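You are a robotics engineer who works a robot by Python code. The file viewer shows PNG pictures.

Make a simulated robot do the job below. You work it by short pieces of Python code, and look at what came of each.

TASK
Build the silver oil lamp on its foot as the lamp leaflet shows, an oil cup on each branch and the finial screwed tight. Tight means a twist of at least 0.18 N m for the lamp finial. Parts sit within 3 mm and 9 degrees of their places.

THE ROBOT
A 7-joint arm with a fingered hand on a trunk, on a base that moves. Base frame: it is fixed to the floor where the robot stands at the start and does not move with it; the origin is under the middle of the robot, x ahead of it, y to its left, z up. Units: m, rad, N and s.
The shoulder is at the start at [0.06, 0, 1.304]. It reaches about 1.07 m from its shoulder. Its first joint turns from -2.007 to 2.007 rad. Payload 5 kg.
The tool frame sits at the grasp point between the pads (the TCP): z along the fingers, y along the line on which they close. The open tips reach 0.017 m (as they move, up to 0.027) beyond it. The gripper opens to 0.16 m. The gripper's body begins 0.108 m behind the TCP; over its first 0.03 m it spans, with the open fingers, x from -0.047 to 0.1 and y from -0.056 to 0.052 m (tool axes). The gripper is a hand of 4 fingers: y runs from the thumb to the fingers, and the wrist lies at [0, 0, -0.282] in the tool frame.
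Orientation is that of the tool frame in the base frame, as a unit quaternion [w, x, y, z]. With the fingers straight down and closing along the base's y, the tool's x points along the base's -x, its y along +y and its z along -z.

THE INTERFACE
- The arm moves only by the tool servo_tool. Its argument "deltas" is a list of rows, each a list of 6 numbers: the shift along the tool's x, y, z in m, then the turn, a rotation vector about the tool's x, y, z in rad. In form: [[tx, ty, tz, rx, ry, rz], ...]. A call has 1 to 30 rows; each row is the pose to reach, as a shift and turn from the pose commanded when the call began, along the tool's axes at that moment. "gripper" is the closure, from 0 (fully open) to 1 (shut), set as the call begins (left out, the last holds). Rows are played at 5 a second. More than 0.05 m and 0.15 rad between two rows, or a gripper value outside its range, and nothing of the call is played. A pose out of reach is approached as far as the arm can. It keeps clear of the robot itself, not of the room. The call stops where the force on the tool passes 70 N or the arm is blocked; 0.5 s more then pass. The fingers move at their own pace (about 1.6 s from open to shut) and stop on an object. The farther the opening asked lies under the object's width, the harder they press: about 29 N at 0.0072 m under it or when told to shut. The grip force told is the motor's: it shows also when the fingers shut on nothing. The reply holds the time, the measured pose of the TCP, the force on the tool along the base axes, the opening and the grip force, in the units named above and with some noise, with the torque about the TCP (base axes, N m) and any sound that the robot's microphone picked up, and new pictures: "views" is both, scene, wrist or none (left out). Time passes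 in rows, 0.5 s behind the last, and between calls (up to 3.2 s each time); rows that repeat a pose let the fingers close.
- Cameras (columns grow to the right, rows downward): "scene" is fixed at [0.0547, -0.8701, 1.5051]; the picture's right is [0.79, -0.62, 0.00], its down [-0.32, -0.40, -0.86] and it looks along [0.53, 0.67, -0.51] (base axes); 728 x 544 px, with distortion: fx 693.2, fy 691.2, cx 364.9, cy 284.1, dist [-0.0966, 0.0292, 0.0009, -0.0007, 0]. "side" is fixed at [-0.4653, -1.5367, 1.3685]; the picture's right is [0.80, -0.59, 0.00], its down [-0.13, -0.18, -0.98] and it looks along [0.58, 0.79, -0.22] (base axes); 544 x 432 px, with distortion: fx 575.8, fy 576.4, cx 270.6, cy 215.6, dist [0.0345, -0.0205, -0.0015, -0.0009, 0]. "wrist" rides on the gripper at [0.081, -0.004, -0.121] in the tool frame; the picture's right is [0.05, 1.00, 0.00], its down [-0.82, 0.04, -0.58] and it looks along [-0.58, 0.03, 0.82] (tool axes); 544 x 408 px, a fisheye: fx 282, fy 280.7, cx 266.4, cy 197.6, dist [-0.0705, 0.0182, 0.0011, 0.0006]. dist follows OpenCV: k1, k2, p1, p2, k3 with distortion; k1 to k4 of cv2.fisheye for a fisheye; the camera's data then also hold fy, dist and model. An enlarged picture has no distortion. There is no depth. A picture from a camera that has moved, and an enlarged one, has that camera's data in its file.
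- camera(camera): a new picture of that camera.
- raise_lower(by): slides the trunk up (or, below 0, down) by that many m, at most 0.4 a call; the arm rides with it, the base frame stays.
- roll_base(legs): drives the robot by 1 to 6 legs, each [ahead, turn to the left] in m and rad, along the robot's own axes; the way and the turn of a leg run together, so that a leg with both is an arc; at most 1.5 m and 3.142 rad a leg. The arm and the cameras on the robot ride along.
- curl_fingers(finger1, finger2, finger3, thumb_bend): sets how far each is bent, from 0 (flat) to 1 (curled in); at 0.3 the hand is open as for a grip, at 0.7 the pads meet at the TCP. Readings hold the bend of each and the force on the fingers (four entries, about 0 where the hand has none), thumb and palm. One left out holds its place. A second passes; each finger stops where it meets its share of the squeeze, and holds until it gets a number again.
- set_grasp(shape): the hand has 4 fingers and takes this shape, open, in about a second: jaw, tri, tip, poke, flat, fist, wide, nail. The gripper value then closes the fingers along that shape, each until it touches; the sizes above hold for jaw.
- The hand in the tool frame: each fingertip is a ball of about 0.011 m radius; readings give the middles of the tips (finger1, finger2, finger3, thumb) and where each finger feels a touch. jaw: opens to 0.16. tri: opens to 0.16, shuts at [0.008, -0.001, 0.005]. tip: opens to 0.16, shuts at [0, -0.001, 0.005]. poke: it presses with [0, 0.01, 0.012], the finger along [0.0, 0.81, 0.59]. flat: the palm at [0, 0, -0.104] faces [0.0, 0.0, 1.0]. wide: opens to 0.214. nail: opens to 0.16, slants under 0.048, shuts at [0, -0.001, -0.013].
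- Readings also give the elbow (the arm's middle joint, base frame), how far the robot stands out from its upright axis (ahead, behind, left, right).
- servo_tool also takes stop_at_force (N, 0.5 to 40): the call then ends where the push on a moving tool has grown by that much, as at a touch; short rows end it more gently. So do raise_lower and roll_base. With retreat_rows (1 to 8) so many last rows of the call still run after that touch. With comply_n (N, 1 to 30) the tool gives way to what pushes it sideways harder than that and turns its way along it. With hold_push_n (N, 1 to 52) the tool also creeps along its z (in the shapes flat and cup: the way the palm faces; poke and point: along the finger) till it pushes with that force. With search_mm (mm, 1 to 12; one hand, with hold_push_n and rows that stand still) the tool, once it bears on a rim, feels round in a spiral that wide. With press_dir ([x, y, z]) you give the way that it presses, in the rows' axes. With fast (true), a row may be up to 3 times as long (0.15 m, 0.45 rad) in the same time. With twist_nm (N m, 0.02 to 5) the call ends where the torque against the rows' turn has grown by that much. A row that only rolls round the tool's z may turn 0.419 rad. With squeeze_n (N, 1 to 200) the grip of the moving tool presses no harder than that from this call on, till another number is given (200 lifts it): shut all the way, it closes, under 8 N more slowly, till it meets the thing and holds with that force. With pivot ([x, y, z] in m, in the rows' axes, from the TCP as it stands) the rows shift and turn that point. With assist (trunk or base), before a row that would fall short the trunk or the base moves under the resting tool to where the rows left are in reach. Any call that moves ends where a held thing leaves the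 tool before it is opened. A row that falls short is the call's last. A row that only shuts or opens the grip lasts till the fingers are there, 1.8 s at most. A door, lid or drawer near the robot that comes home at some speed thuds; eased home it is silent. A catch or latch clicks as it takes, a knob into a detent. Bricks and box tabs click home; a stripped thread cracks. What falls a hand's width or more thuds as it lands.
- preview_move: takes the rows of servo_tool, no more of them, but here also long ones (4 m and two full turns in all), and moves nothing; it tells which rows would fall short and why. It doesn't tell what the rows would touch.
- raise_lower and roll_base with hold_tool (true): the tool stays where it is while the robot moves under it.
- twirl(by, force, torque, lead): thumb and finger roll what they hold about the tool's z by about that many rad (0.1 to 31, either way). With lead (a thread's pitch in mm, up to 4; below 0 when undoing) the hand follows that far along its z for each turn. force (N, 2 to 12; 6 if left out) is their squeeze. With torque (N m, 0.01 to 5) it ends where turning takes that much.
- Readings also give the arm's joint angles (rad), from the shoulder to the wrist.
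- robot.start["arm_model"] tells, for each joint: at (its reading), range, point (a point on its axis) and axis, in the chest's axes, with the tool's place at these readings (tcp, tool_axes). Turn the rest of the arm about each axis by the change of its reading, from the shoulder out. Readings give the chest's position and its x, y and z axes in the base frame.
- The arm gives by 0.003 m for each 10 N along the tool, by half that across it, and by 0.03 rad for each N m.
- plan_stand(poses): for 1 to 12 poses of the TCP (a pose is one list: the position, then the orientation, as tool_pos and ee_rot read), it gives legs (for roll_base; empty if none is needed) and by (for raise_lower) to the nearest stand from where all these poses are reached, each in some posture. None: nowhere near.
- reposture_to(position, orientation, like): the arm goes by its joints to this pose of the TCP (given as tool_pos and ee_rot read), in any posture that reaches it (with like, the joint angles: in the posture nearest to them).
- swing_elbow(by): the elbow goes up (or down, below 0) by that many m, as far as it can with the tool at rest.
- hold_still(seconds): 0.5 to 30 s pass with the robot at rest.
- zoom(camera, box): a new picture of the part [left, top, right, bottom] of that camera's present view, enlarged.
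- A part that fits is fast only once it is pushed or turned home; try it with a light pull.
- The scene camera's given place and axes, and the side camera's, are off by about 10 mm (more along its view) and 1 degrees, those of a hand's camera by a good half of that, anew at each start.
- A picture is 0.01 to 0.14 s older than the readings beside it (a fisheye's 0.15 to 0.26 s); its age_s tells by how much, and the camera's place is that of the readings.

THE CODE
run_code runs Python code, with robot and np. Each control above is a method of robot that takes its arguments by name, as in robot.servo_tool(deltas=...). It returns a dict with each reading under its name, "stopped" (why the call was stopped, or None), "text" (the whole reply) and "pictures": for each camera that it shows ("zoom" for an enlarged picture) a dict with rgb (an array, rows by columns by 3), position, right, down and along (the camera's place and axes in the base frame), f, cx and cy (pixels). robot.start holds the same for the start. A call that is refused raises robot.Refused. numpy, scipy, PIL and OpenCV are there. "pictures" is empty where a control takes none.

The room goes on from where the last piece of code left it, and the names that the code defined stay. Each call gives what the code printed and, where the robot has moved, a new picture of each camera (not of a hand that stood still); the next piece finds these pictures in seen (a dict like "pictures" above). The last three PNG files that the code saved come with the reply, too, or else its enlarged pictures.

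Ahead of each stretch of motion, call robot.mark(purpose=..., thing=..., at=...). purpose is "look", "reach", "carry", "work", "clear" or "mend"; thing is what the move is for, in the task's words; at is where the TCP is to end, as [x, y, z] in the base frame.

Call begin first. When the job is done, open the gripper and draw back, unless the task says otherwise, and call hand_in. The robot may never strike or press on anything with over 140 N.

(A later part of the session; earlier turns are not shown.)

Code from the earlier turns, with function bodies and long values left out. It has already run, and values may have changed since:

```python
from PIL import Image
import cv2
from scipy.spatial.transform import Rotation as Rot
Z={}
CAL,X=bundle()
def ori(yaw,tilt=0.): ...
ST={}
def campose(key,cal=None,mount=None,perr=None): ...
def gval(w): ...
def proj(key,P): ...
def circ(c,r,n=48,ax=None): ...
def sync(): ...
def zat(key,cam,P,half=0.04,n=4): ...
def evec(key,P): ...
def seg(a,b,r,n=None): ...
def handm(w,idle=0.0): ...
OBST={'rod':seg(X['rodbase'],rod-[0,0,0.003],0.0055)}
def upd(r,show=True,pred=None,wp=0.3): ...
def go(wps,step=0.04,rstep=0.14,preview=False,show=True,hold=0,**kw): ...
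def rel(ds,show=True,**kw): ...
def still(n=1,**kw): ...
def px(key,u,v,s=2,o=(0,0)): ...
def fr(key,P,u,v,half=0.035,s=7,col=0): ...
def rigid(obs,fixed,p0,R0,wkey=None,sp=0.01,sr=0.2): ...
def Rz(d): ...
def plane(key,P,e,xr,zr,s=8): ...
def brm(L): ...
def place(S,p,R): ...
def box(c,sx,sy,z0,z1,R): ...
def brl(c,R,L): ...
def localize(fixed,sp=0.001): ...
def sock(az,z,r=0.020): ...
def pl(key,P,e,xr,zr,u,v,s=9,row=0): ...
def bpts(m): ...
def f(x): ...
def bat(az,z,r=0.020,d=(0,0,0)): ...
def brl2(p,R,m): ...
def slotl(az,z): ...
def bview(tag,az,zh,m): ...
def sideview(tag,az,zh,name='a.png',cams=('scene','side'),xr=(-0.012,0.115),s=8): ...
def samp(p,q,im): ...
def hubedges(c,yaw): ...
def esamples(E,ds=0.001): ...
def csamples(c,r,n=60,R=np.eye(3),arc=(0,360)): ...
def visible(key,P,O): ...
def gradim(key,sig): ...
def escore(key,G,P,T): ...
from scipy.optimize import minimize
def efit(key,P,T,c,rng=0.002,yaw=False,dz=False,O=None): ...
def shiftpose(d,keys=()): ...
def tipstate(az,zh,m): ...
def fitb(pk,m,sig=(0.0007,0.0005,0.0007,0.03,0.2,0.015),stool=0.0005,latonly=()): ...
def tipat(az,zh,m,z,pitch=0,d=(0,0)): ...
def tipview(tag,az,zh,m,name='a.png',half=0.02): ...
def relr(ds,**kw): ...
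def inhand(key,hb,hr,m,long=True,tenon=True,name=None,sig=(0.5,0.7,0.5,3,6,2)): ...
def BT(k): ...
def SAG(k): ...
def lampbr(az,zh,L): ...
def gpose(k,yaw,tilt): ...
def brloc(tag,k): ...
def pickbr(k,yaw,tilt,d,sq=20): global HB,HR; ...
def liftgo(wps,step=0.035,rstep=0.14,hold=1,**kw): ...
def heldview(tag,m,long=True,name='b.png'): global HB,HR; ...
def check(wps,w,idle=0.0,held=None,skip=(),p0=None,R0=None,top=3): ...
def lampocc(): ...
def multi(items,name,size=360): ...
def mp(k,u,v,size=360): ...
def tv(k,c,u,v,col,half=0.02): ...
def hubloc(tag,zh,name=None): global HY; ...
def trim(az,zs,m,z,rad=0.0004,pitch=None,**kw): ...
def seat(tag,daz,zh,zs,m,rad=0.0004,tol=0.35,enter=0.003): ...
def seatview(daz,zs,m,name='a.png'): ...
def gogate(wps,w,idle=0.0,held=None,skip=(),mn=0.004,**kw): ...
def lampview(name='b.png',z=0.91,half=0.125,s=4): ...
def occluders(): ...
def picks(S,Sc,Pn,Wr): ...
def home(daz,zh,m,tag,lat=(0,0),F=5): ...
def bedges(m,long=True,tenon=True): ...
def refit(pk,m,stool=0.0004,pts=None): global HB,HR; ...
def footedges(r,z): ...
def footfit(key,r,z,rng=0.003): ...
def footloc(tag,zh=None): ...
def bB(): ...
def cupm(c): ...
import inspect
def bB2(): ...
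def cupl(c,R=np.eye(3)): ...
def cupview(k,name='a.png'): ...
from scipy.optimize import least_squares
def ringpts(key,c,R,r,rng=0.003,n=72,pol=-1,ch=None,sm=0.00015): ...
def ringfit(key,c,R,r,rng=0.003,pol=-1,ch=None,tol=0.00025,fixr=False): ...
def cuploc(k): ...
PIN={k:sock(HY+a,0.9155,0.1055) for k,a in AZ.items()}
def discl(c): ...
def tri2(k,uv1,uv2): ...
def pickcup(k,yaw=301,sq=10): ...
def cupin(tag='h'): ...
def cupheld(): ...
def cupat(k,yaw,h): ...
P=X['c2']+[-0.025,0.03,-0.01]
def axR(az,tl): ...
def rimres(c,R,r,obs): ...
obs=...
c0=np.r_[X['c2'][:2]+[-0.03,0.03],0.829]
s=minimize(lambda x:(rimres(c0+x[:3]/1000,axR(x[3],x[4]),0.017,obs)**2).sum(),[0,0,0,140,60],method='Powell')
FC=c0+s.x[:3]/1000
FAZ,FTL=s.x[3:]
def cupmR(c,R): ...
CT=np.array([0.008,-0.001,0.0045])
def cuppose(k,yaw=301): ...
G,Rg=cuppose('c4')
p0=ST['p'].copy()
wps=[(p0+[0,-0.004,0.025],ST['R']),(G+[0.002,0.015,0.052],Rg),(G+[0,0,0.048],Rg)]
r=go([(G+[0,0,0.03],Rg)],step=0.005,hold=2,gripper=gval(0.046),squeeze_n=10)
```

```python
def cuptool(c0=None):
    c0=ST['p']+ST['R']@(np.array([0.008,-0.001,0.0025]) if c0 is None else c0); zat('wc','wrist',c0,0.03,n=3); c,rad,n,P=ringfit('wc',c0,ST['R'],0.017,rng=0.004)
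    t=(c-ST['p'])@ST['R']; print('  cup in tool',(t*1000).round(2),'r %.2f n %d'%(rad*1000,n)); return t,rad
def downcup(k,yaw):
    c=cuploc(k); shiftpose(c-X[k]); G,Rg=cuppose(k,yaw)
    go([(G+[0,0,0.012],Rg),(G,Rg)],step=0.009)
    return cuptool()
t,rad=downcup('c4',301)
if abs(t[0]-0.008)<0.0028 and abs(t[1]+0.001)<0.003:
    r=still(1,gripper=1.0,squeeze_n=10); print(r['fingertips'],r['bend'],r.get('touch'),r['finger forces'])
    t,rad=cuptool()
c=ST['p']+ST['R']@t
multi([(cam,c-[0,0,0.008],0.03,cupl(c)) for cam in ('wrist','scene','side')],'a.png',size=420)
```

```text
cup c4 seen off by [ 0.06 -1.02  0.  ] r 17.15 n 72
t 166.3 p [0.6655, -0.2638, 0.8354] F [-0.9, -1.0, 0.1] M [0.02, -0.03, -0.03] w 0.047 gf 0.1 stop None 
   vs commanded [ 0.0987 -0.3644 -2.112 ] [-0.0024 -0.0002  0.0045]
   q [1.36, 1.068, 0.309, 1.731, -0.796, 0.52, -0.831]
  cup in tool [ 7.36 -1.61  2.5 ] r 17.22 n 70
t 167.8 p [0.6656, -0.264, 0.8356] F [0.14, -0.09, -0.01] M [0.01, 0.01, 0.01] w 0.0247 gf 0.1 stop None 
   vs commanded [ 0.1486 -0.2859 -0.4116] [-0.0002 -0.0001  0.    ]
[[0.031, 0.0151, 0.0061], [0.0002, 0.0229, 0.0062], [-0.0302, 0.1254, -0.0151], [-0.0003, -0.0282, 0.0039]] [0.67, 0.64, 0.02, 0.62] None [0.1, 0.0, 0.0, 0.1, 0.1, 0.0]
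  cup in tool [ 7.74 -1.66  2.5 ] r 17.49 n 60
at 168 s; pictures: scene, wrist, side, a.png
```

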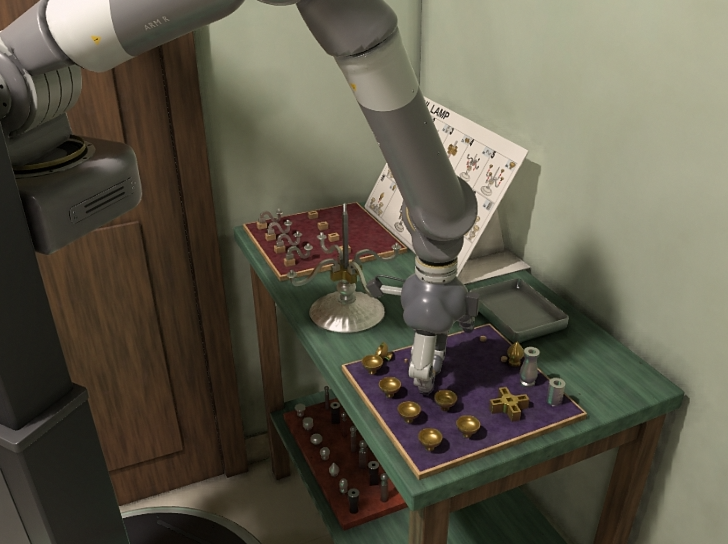

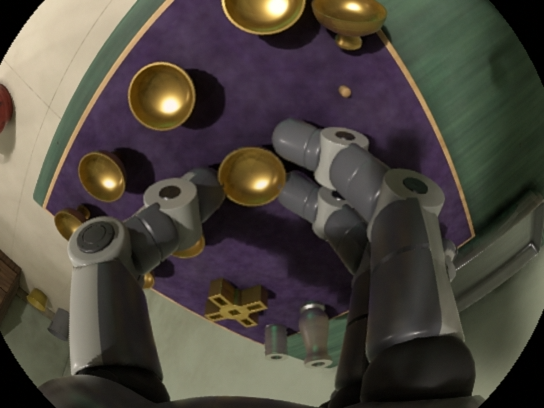

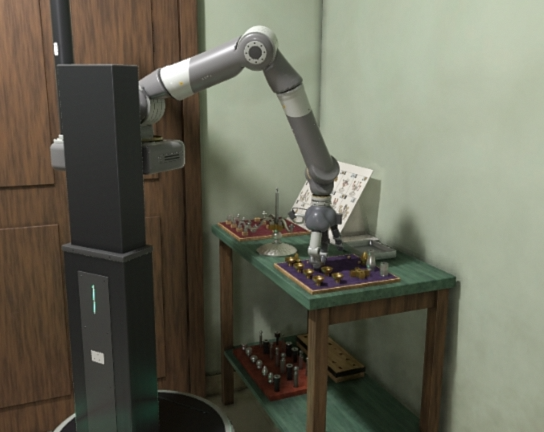

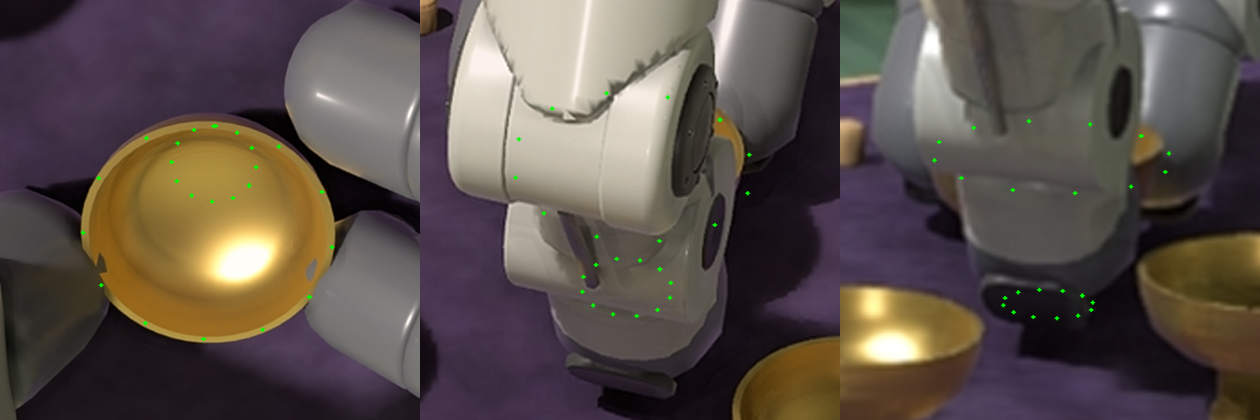

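```python
r=upd(robot.hold_still(seconds=0.5)); print(r['fingertips'],r['bend'],r.get('touch'),r['finger forces'])
t,rad=cuptool(); c=ST['p']+ST['R']@t
multi([(cam,c-[0,0,0.008],0.03,cupl(c)) for cam in ('wrist',)],'a.png',size=600)
```

```text
t 168.3 p [0.6657, -0.2639, 0.8355] F [-0.14, 0.18, -0.13] M [-0.03, -0.01, 0.01] w 0.0212 gf 5.0 stop None 
[[0.0306, 0.0085, 0.0072], [0.0002, 0.0229, 0.0062], [-0.0302, 0.1254, -0.0151], [-0.0003, -0.0282, 0.0039]] [0.7, 0.64, 0.02, 0.62] [[0.0227, 0.0061, 0.005], None, None, [0.0039, -0.0172, 0.0018]] [0.7, 0.0, 0.1, 0.1, 0.5, 0.0]
  cup in tool [ 6.6 -1.9  2.5] r 17.28 n 53
at 168 s; pictures: scene, wrist, side, a.png
```

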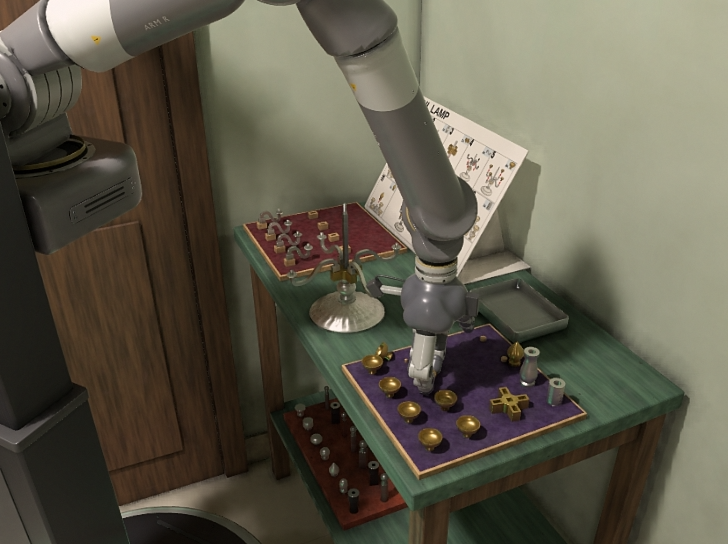

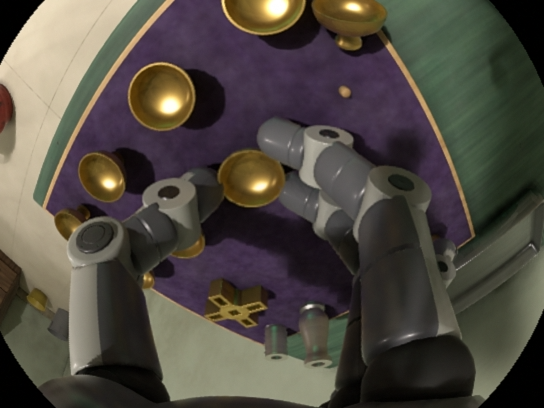

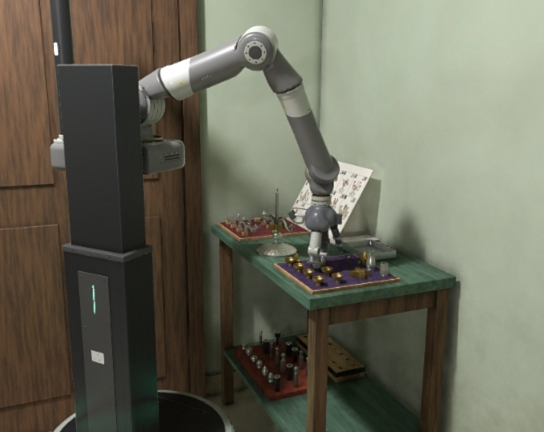

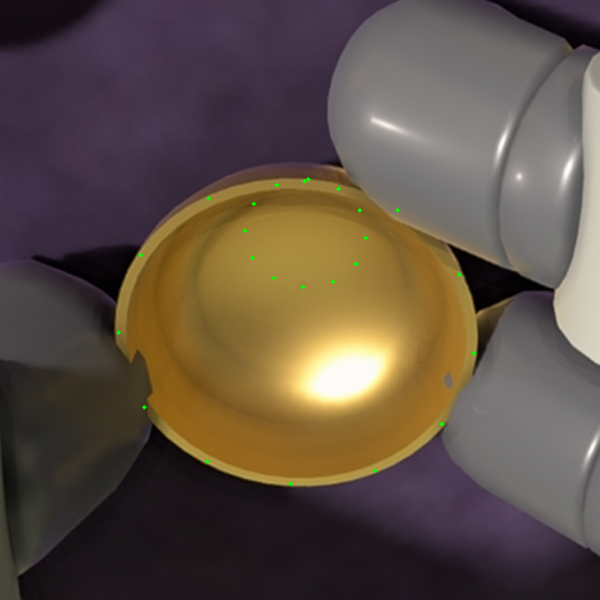

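```python
r=upd(robot.hold_still(seconds=0.8)); print(r['fingertips'],r['bend'],r.get('touch'),r['finger forces'])
t,rad=cuptool(); c=ST['p']+ST['R']@t
multi([(cam,c-[0,0,0.008],0.03,cupl(c)) for cam in ('wrist',)],'a.png',size=600)
```

```text
t 169.1 p [0.6656, -0.264, 0.8355] F [-0.01, 0.03, 0.21] M [0.01, 0.0, 0.03] w 0.0211 gf 7.6 stop None 
[[0.0298, 0.0084, 0.005], [-0.0004, 0.0208, 0.0059], [-0.0304, 0.1084, -0.0023], [0.0002, -0.0262, 0.0033]] [0.71, 0.65, 0.15, 0.62] [[0.0218, 0.0051, 0.0043], [0.0024, 0.0131, 0.0042], None, [0.0038, -0.0162, 0.0007]] [1.9, 3.2, 0.0, 0.0, 4.8, 0.0]
  cup in tool [ 5.57 -2.01  2.5 ] r 17.00 n 39
at 169 s; pictures: scene, wrist, side, a.png
```

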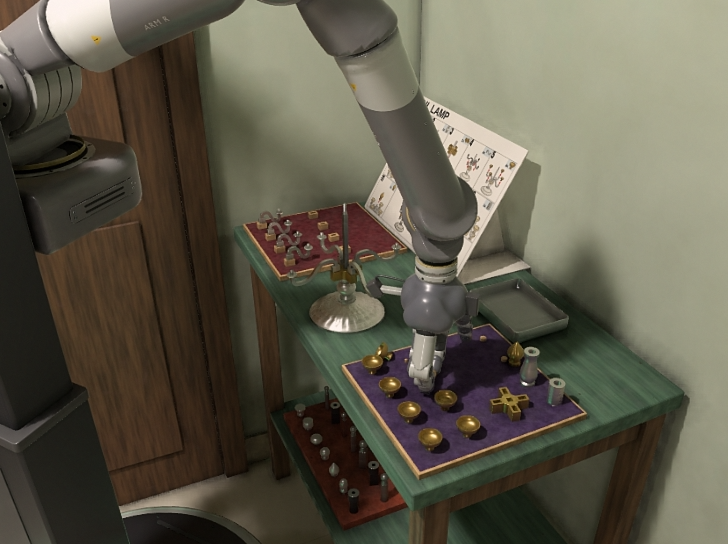

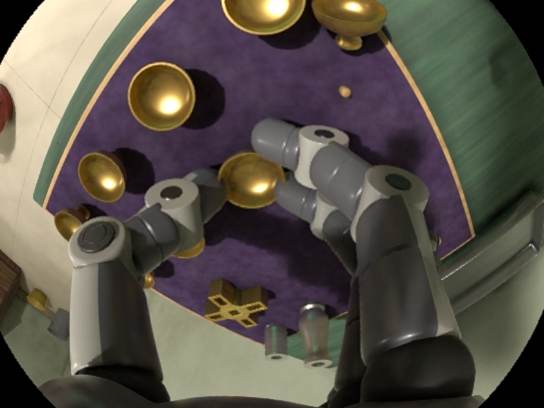

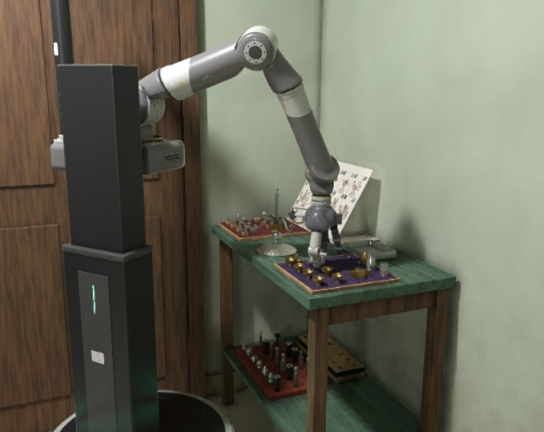

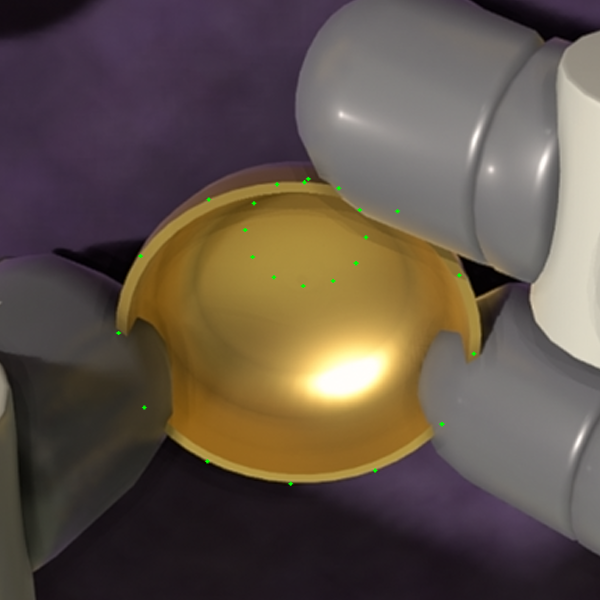

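```python
r=still(2,squeeze_n=4); print(r['fingertips'],r['bend'],r.get('touch'),r['finger forces'])
t,rad=cuptool(); c=ST['p']+ST['R']@t
multi([(cam,c-[0,0,0.008],0.03,cupl(c)) for cam in ('wrist','scene','side')],'a.png',size=480)
```

```text
t 170.0 p [0.6656, -0.264, 0.8355] F [0.11, -0.2, 0.16] M [0.0, 0.02, 0.01] w 0.0198 gf 4.2 stop None 
   vs commanded [0.0056 0.0021 0.0009] [ 0. -0.  0.]
[[0.03, 0.0091, 0.0063], [0.0, 0.0217, 0.0057], [-0.0298, 0.1003, 0.0021], [-0.0004, -0.0264, 0.0047]] [0.71, 0.65, 0.22, 0.63] [[0.0217, 0.005, 0.0044], [0.0043, 0.0138, 0.0053], None, [0.0044, -0.0159, 0.0016]] [1.4, 2.4, 0.0, 0.1, 3.0, 0.0]
  cup in tool [ 5.97 -1.79  2.5 ] r 17.21 n 47
at 170 s; pictures: scene, wrist, side, a.png
```

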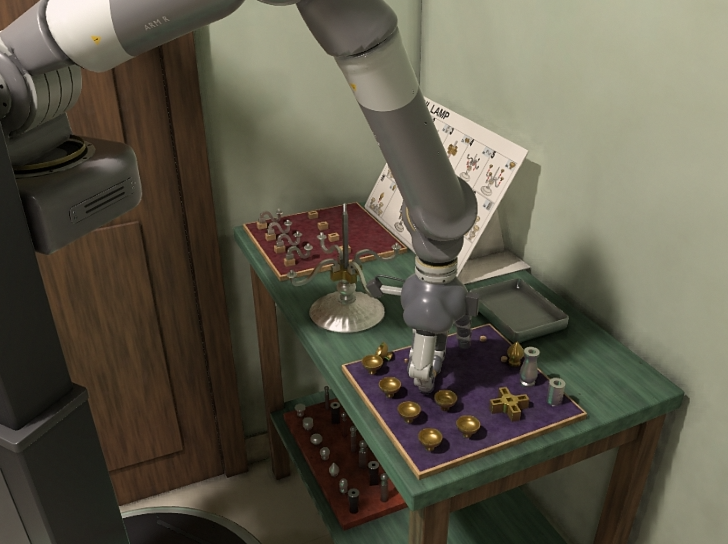

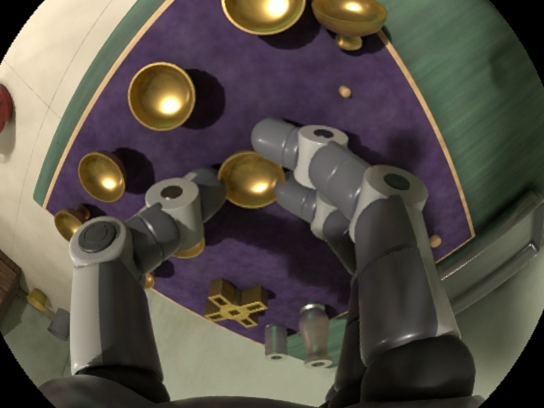

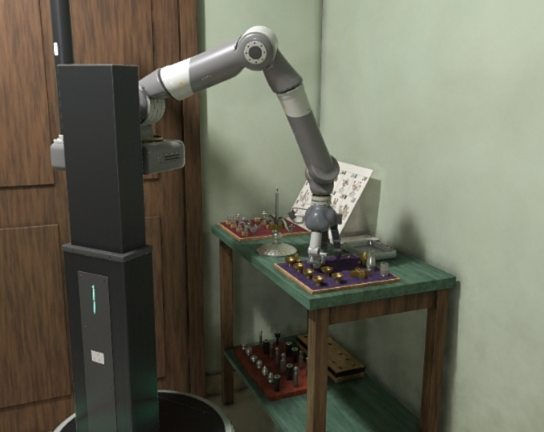

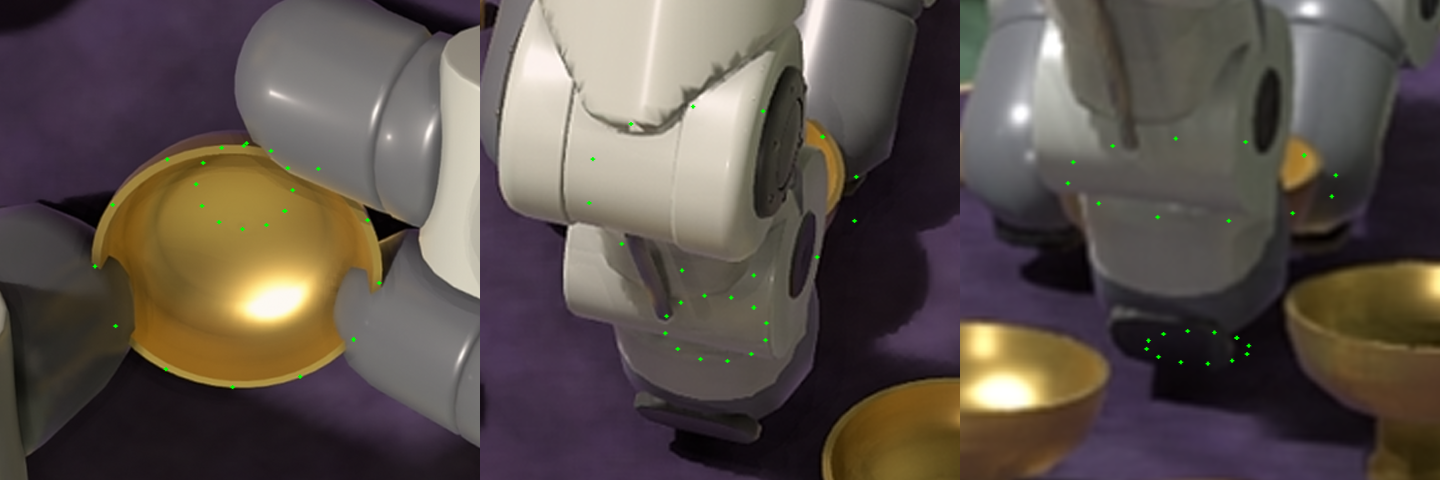

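```python
_handm0=handm if '_handm0' not in globals() else _handm0
TRI=[True]
def handm(w,idle=0.0):
    if not TRI[0]: return _handm0(w,idle)
    y=w/2+0.011; k=idle/0.3; it=np.array([0.125,-0.015])*(1-k)+np.array([0.092,0.006])*k
    y1=y if w>0.032 else 0.009
    S=[]
    for x,yy in ((0,y),(0.03,y1)):
        ww=2*(yy-0.011); S+=[seg((x,yy,0.005),(x,yy+0.022,-0.012),0.0115),seg((x,yy+0.022,-0.012),(x,0.05+ww*0.2,-0.055),0.016),seg((x,0.05+ww*0.2,-0.055),(x,0.03,-0.104),0.016)]
    S+=[seg((0,-y-0.002,0.004),(0,-y-0.022,-0.014),0.0125),seg((0,-y-0.022,-0.014),(0,-0.055-w*0.2,-0.05),0.018),seg((0,-0.055-w*0.2,-0.05),(0,-0.035,-0.104),0.02),
       seg((0,0,-0.15),(0,0,-0.3),0.05),seg((0.08,-0.004,-0.122),(0.095,-0.004,-0.14),0.018),seg((0.04,-0.004,-0.135),(0.08,-0.004,-0.13),0.008)]
    x=-0.03; S+=[seg((x,it[0],it[1]),(x,it[0]*0.7+0.012,-0.045),0.013),seg((x,it[0]*0.7+0.012,-0.045),(x,0.03,-0.104),0.015)]
    for x in (-0.0225,0,0.0225): S.append(seg((x,-0.03,-0.129),(x,0.03,-0.129),0.025))
    return np.vstack(S)
OBST.pop('c4',None)
CUPH=np.array([0.0068,-0.0018,0.001])
H,Rh=cupat('B',280,0.014)
robot.mark(purpose='carry',thing='oil cup',at=[float(a) for a in H-[0,0,0.014]])
r=rel([[0,0,z] for z in (0.002,0.005,0.009,0.014,0.02)]); print(r['fingertips'],r['bend'],r.get('touch'),r['finger forces'])
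t,rad=cuptool(); c=ST['p']+ST['R']@t
multi([(cam,c-[0,0,0.008],0.03,cupl(c)) for cam in ('wrist','scene','side')],'b.png',size=480)
p0=ST['p'].copy(); R0=ST['R'].copy()
wps=[(p0+[0.003,0.005,0.03],R0),(np.array([0.72,-0.18,0.955]),ori(298)),(np.array([0.80,-0.06,0.995]),ori(290)),(np.array([0.80,0.04,0.995]),ori(284)),(H+[0.03,-0.002,0.028],ori(281)),(H+[0,0,0.01],Rh),(H,Rh)]
cl=check(wps,0.027,0.3,cupheld(),skip=('top',),top=4)
```

```text
t 171.4 p [0.6641, -0.2629, 0.8553] F [-0.3, 0.4, 0.4] M [-0.01, 0.0, -0.04] w 0.0198 gf 4.5 stop None 
   vs commanded [-0.9467  0.649   0.8886] [-0.0014 -0.0004  0.0014]
[[0.03, 0.0091, 0.0063], [0.0, 0.0217, 0.0057], [-0.0294, 0.1052, -0.0005], [-0.0004, -0.0264, 0.0047]] [0.71, 0.65, 0.19, 0.63] [[0.0223, 0.0045, 0.0044], [0.0041, 0.0143, 0.0042], None, [0.0043, -0.016, 0.0018]] [1.5, 2.3, 0.0, 0.1, 3.0, 0.0]
  cup in tool [ 5.94 -1.54  2.5 ] r 17.28 n 47
  check: LB 4mm @0.99 [ 0.007 -0.002  0.018]; rod 23mm @0.71 [ 0.   -0.06 -0.05]; c6 23mm @0.00 [ 0.    -0.027  0.004]; c5 33mm @0.00 [ 0.    -0.046 -0.014]
at 171 s; pictures: scene, wrist, side, b.png
```

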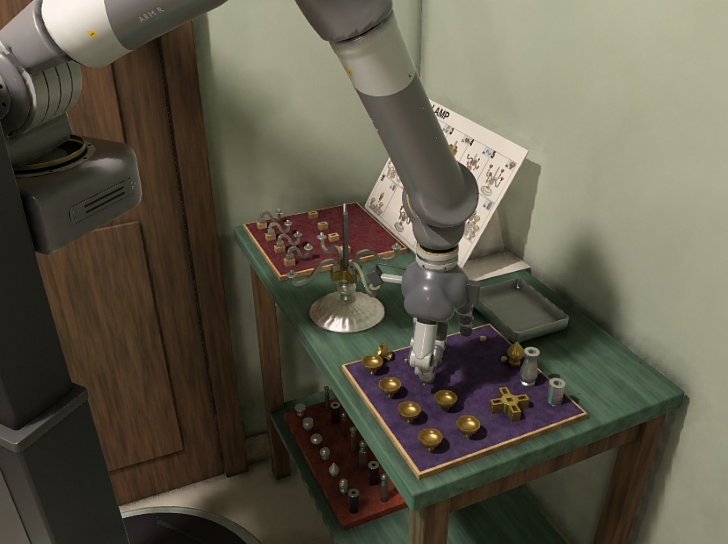

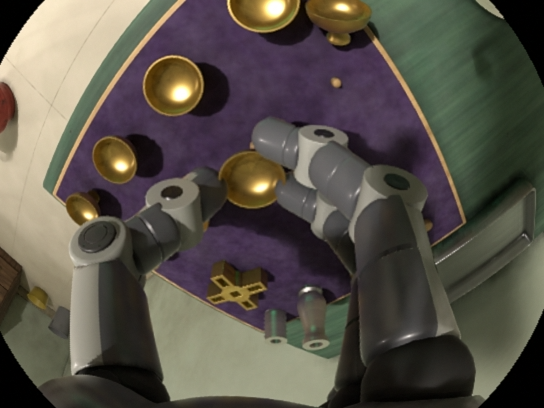

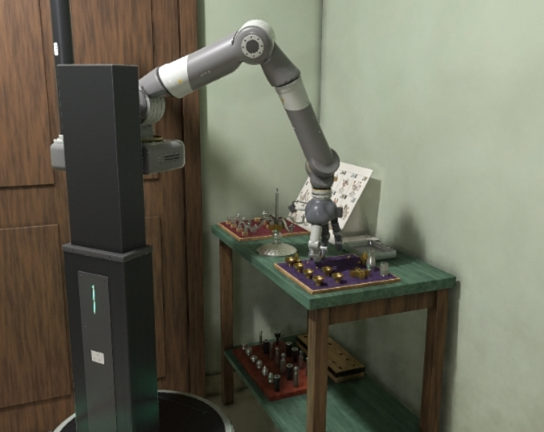

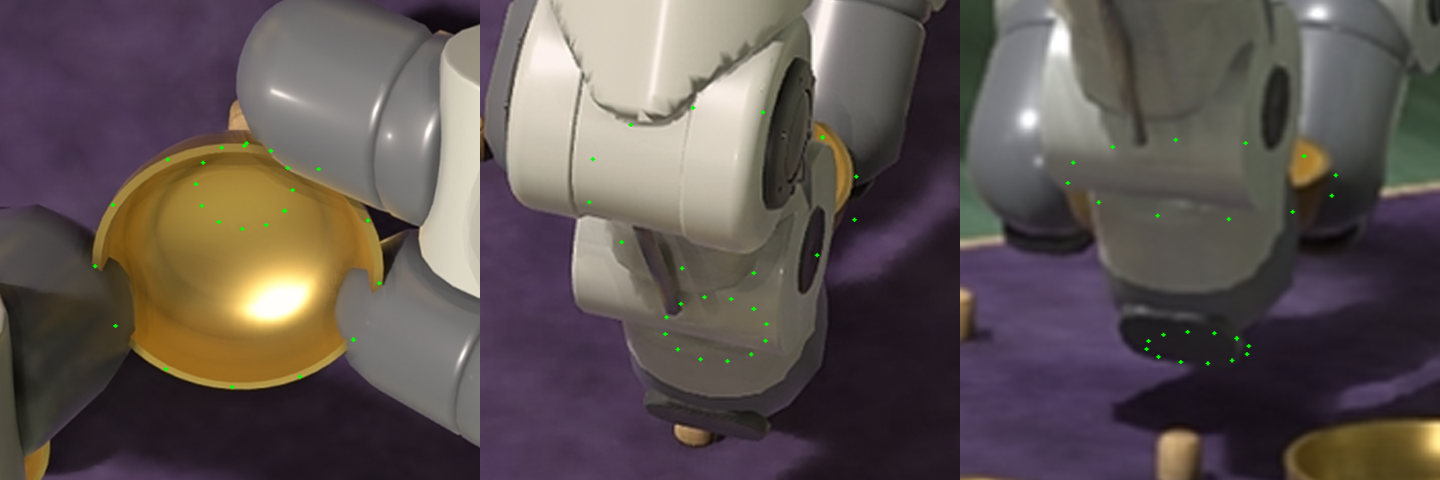

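```python
H,Rh=cupat('B',270,0.014)
wps=[(p0+[0.003,0.005,0.03],R0),(np.array([0.72,-0.18,0.955]),ori(296)),(np.array([0.80,-0.06,0.995]),ori(285)),(np.array([0.80,0.04,0.995]),ori(276)),(H+[0.03,-0.002,0.028],ori(271)),(H+[0,0,0.01],Rh),(H,Rh)]
r=gogate(wps,0.027,0.3,cupheld(),skip=('top',),mn=0.003,step=0.035,hold=1)
print(r['fingertips'],r['finger forces'])
t,rad=cuptool()
def cuphover(k,name='a.png'):
    c0=ST['p']+ST['R']@CUPH; P=PIN[k]+[0,0,0.014]
    multi([('wrist',PIN[k]+[0,0,0.02],0.03,[circ(c0,0.017),circ(PIN[k],0.009)])]+[(cam,P,0.022,cupl(c0)+discl(PIN[k])) for cam in ('scene','side')],name,size=480)
cuphover('B')
```

```text
check: LB 4mm @0.99 [ 0.007 -0.002  0.018]; rod 21mm @0.70 [ 0.   -0.06 -0.05]; c6 23mm @0.00 [ 0.    -0.027  0.004]
t 175.4 p [0.7232, 0.0948, 0.9559] F [0.8, -0.4, -0.5] M [-0.01, -0.02, 0.02] w 0.0198 gf 3.9 stop None 
   q [0.656, 0.719, 0.309, 2.016, -0.574, 0.548, 0.272]
[[0.03, 0.0091, 0.0063], [0.0, 0.0217, 0.0057], [-0.0294, 0.1052, -0.0005], [-0.0004, -0.0264, 0.0047]] [1.4, 2.3, 0.0, 0.0, 3.0, 0.0]
  cup in tool [ 4.17 -0.3   2.5 ] r 16.78 n 14
at 175 s; pictures: scene, wrist, side, a.png
```

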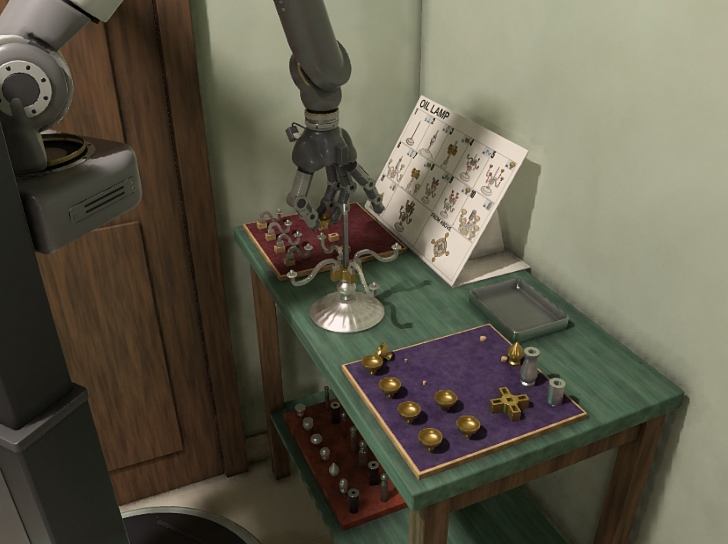

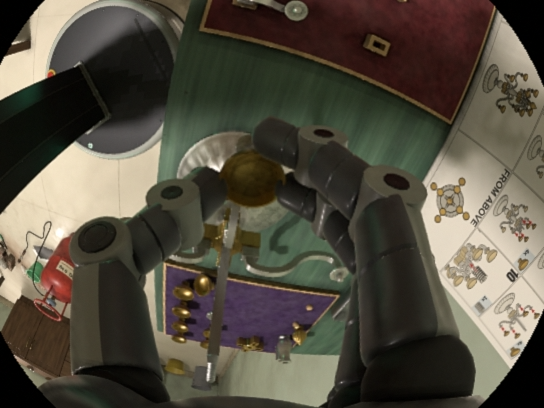

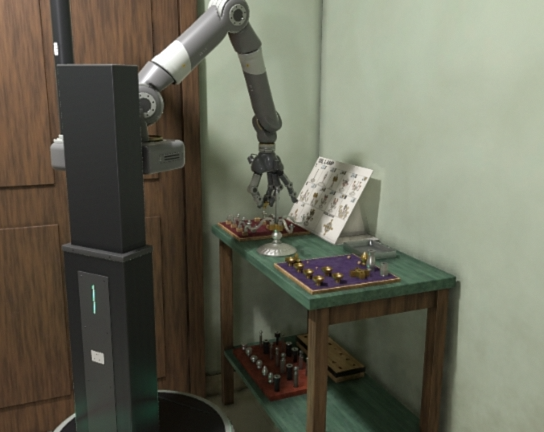

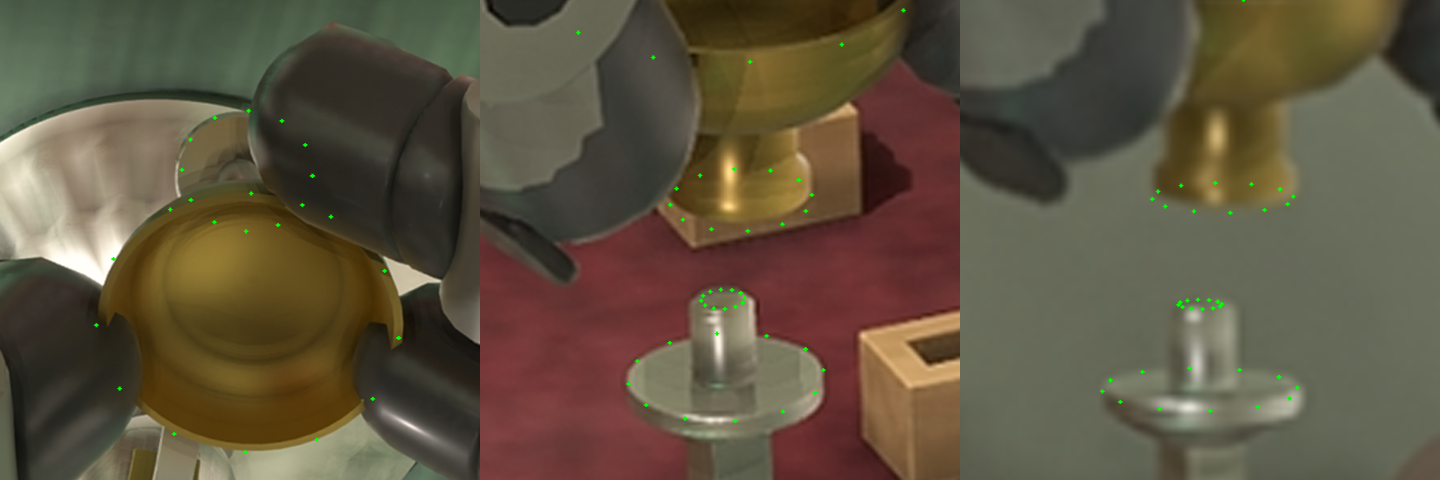

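```python
def footoff(k): return ST['p']+ST['R']@(CUPH+[0,0,0.022])-PIN[k]
def discloc(k):
    zat('wd','wrist',PIN[k],0.02,n=3); c,rad,n,P=ringfit('wd',PIN[k],np.eye(3),0.009,rng=0.0025,pol=0,fixr=True,tol=0.00018)
    im=Z['wd']['rgb'].copy()
    for q in proj('wd',P)[0]: cv2.circle(im,tuple((q*16).astype(int)),24,(255,0,0),-1,cv2.LINE_AA,4)
    Z['wd']['dbg']=im; print('  disc seen off by',((c-PIN[k])*1000).round(2),'n',n); return c-PIN[k]
print(footoff('B')*1000, 'lateral',footoff('B')@evec('msc1',PIN['B'])*1000); d=discloc('B')
Image.fromarray(Z['wd']['dbg']).save('b.png')
```

```text
[ 1.7526 -0.7723 17.9476] lateral 1.883023379458666
  disc seen off by [0.01 2.2  0.  ] n 18
at 175 s; pictures: b.png
```

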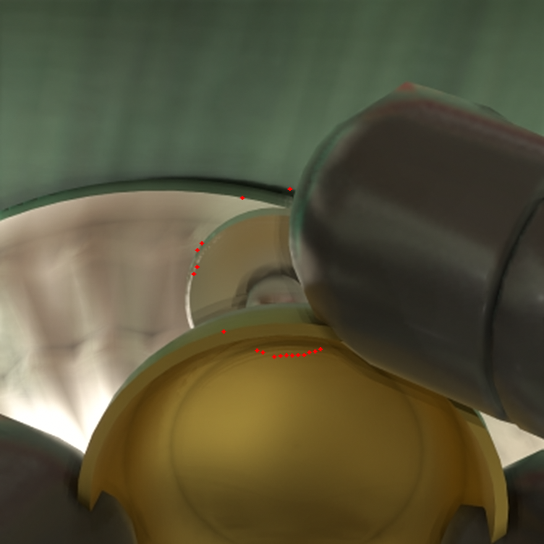

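```python
d=np.array([-0.0021,0.0003,0])
r=rel([d*0.6+[0,0,-0.003],d+[0,0,-0.006],d+[0,0,-0.0078],d+[0,0,-0.0078]])
print(footoff('B')*1000); cuphover('B')
```

```text
t 176.4 p [0.7207, 0.0946, 0.947] F [-0.6, 0.5, 0.3] M [-0.01, 0.0, -0.02] w 0.0198 gf 4.6 stop None 
   vs commanded [-0.0495 -0.0866 -0.7445] [-0.0007  0.0003 -0.0002]
[-0.3776 -0.5315  9.7709]
at 176 s; pictures: scene, wrist, side, a.png
```

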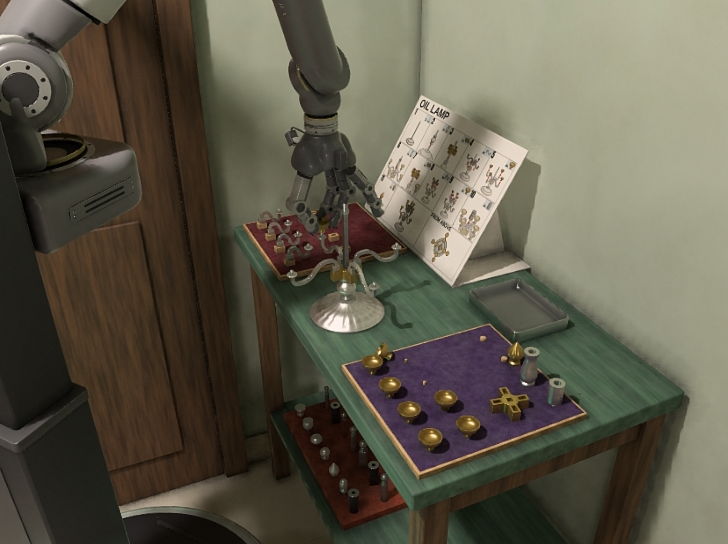

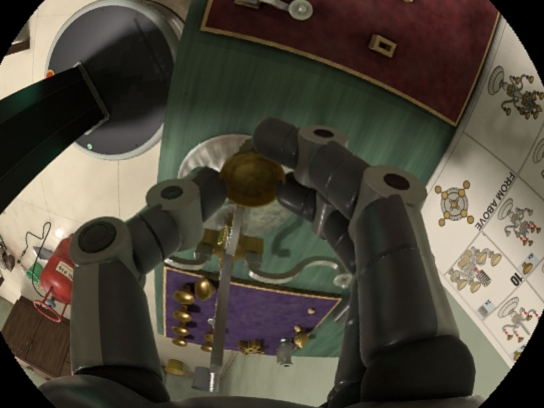

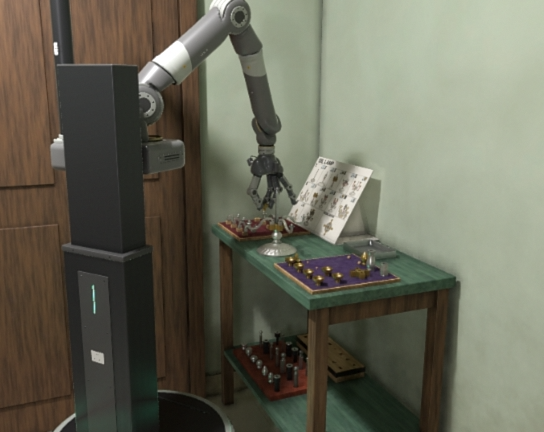

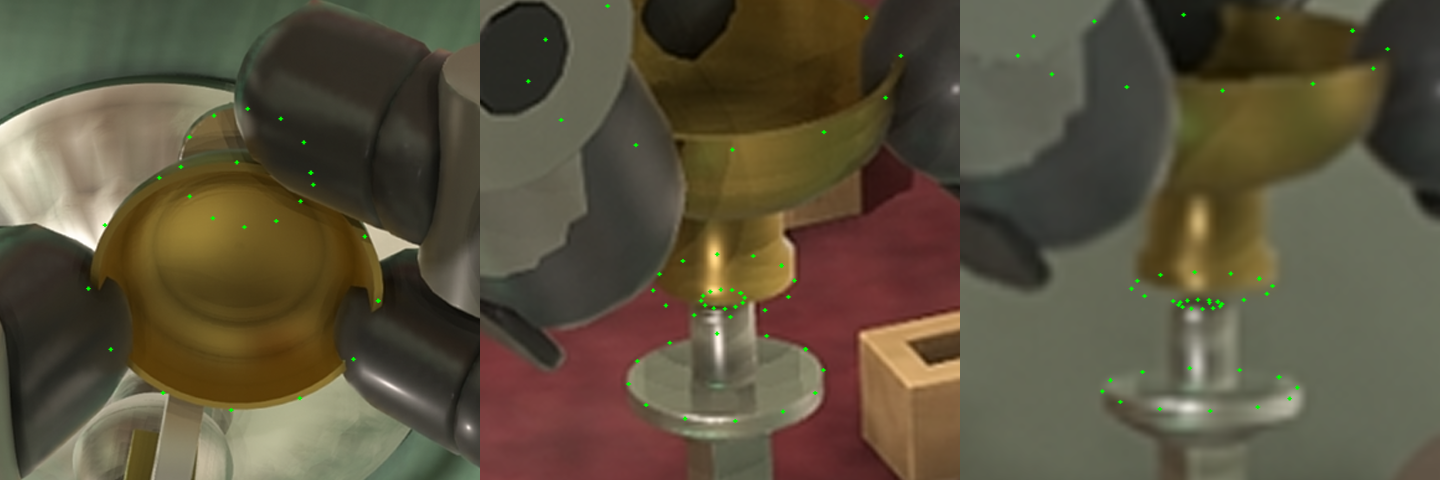

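```python
def sink(D,F=1.5,lat=(0,0)):
    n=int(np.ceil(D/0.0013)); c=np.r_[lat,0]/1000
    return rel([c*min(1,(i+1)/2)+[0,0,-D*(i+1)/n] for i in range(n)],stop_at_force=F)
r=sink(0.0098); print(r['fingertips'],r['finger forces'],footoff('B')*1000); cuphover('B')
```

```text
t 178.3 p [0.7213, 0.0952, 0.9389] F [-0.2, 0.2, 0.5] M [0.02, 0.03, -0.01] w 0.0198 gf 3.9 stop None 
   vs commanded [-0.4465 -0.4285  0.6218] [ 0.0013 -0.0003  0.0005]
[[0.03, 0.0091, 0.0063], [0.0, 0.0217, 0.0057], [-0.0294, 0.1052, -0.0005], [-0.0004, -0.0264, 0.0047]] [1.5, 2.2, 0.0, 0.0, 2.8, 0.0] [-0.5978 -0.716   0.2906]
at 178 s; pictures: scene, wrist, side, a.png
```

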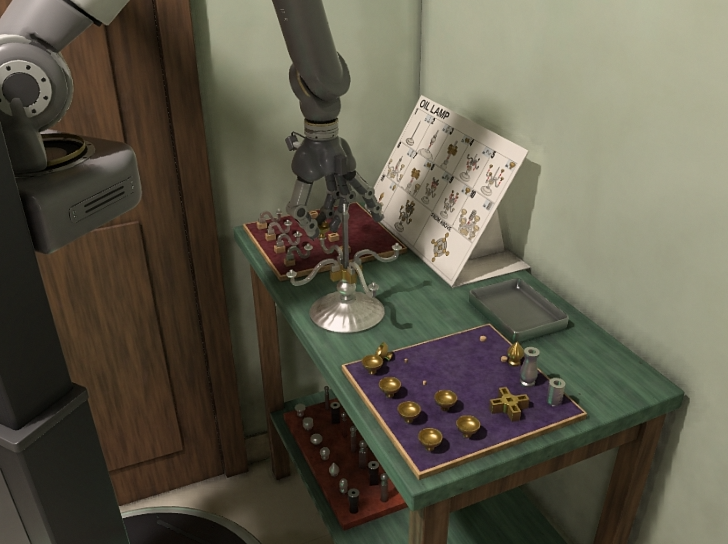

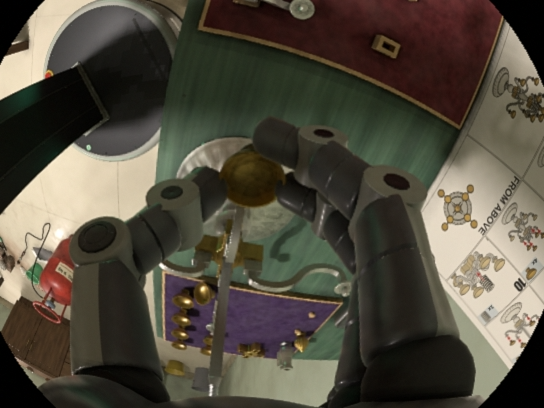

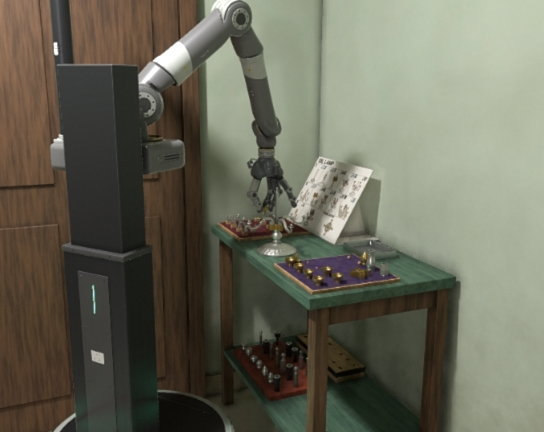

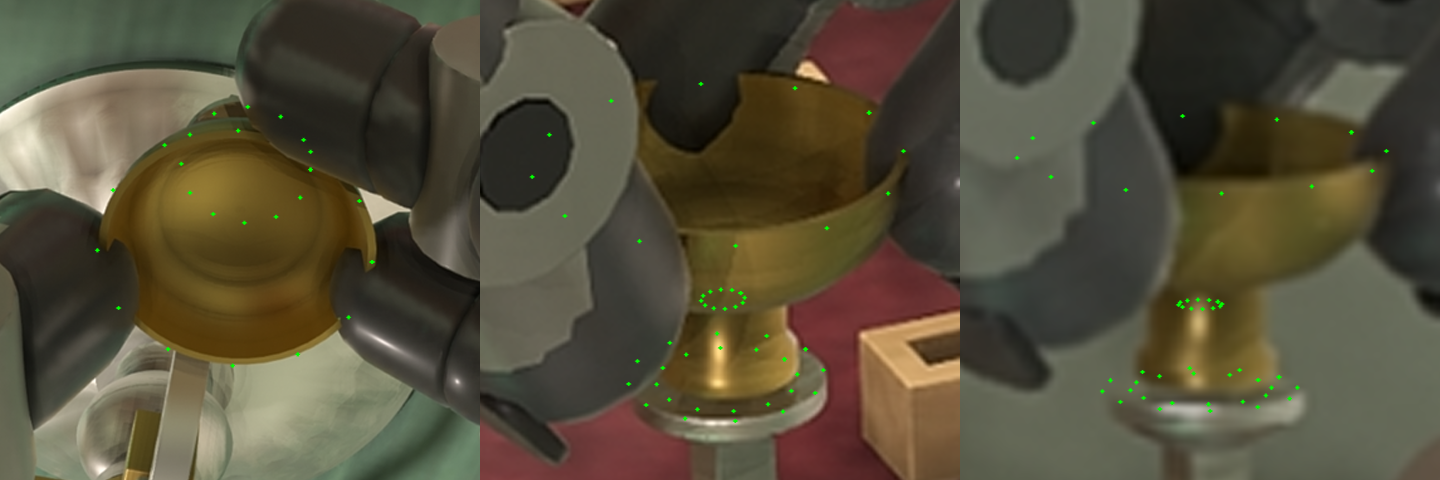

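```python
r=rel([[0,0,-0.0007],[0,0,-0.0013]],stop_at_force=1.5)
def letgo(k,w=0.046):
    robot.mark(purpose='clear',thing='oil cup',at=[float(a) for a in ST['p']+[0,0,0.04]])
    r=still(1,gripper=gval(w)); print(r['fingertips']); OBST['K'+k]=cupm(PIN[k]+[0,0,0.022]); return r
r=letgo('B')
multi([(cam,PIN['B']+[0,0,0.012],0.025,[]) for cam in ('wrist','scene','side')],'b.png',size=360)
CT=np.array([0.0085,-0.0015,0.0045])
G,Rg=cuppose('c1',382); p0=ST['p'].copy(); R0=ST['R'].copy()
wps=[(p0+[0,0,0.03],R0),(p0+[-0.005,-0.005,0.09],ori(280)),(np.array([0.70,0.03,1.065]),ori(305)),(np.array([0.66,-0.08,1.06]),ori(340)),(G+[0.005,0.015,0.13],ori(375)),(G+[0,0,0.055],Rg),(G+[0,0,0.027],Rg)]
check(wps,0.046,0.0,top=4)
check([(G,Rg)],0.046,0.0,p0=G+[0,0,0.027],R0=Rg,skip=('c1',),top=4); check([(G+[0,0,0.02],Rg)],0.027,0.2,p0=G,R0=Rg,skip=('c1',),top=4)
```

```text
t 178.9 p [0.722, 0.0937, 0.9366] F [0.7, 0.1, 0.0] M [0.03, 0.04, -0.03] w 0.0198 gf 3.7 stop None 
   vs commanded [ 0.4808 -0.7432 -0.837 ] [-0.0006 -0.0005 -0.0008]
t 180.3 p [0.7219, 0.0936, 0.9366] F [0.17, 0.03, -0.01] M [0.0, 0.01, -0.03] w 0.0458 gf 0.0 stop None 
   vs commanded [ 0.1387 -0.4803 -0.4129] [-0.0001 -0.     -0.    ]
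[[0.0295, 0.0334, 0.0064], [0.0, 0.0326, 0.0073], [-0.0301, 0.1241, -0.0142], [0.001, -0.0368, 0.0045]]
  check: rod 2mm @0.65 [-0.03   0.125 -0.015]; KB 7mm @0.00 [ 0.    -0.036  0.004]; c1 20mm @0.99 [ 0.    -0.036  0.004]; LB 21mm @0.00 [ 0.    -0.036  0.004]
  check: top 7mm @0.80 [0.    0.034 0.005]; c3 16mm @0.80 [ 0.    -0.056 -0.014]; fc 21mm @0.80 [ 0.    -0.036  0.004]; LD 28mm @0.80 [-0.03   0.052 -0.085]
  check: top 12mm @0.00 [0.    0.024 0.005]; fc 14mm @0.00 [ 0.    -0.027  0.004]; c3 20mm @0.00 [ 0.    -0.046 -0.014]; LD 28mm @0.00 [-0.03   0.052 -0.08 ]
at 180 s; pictures: scene, wrist, side, b.png
```

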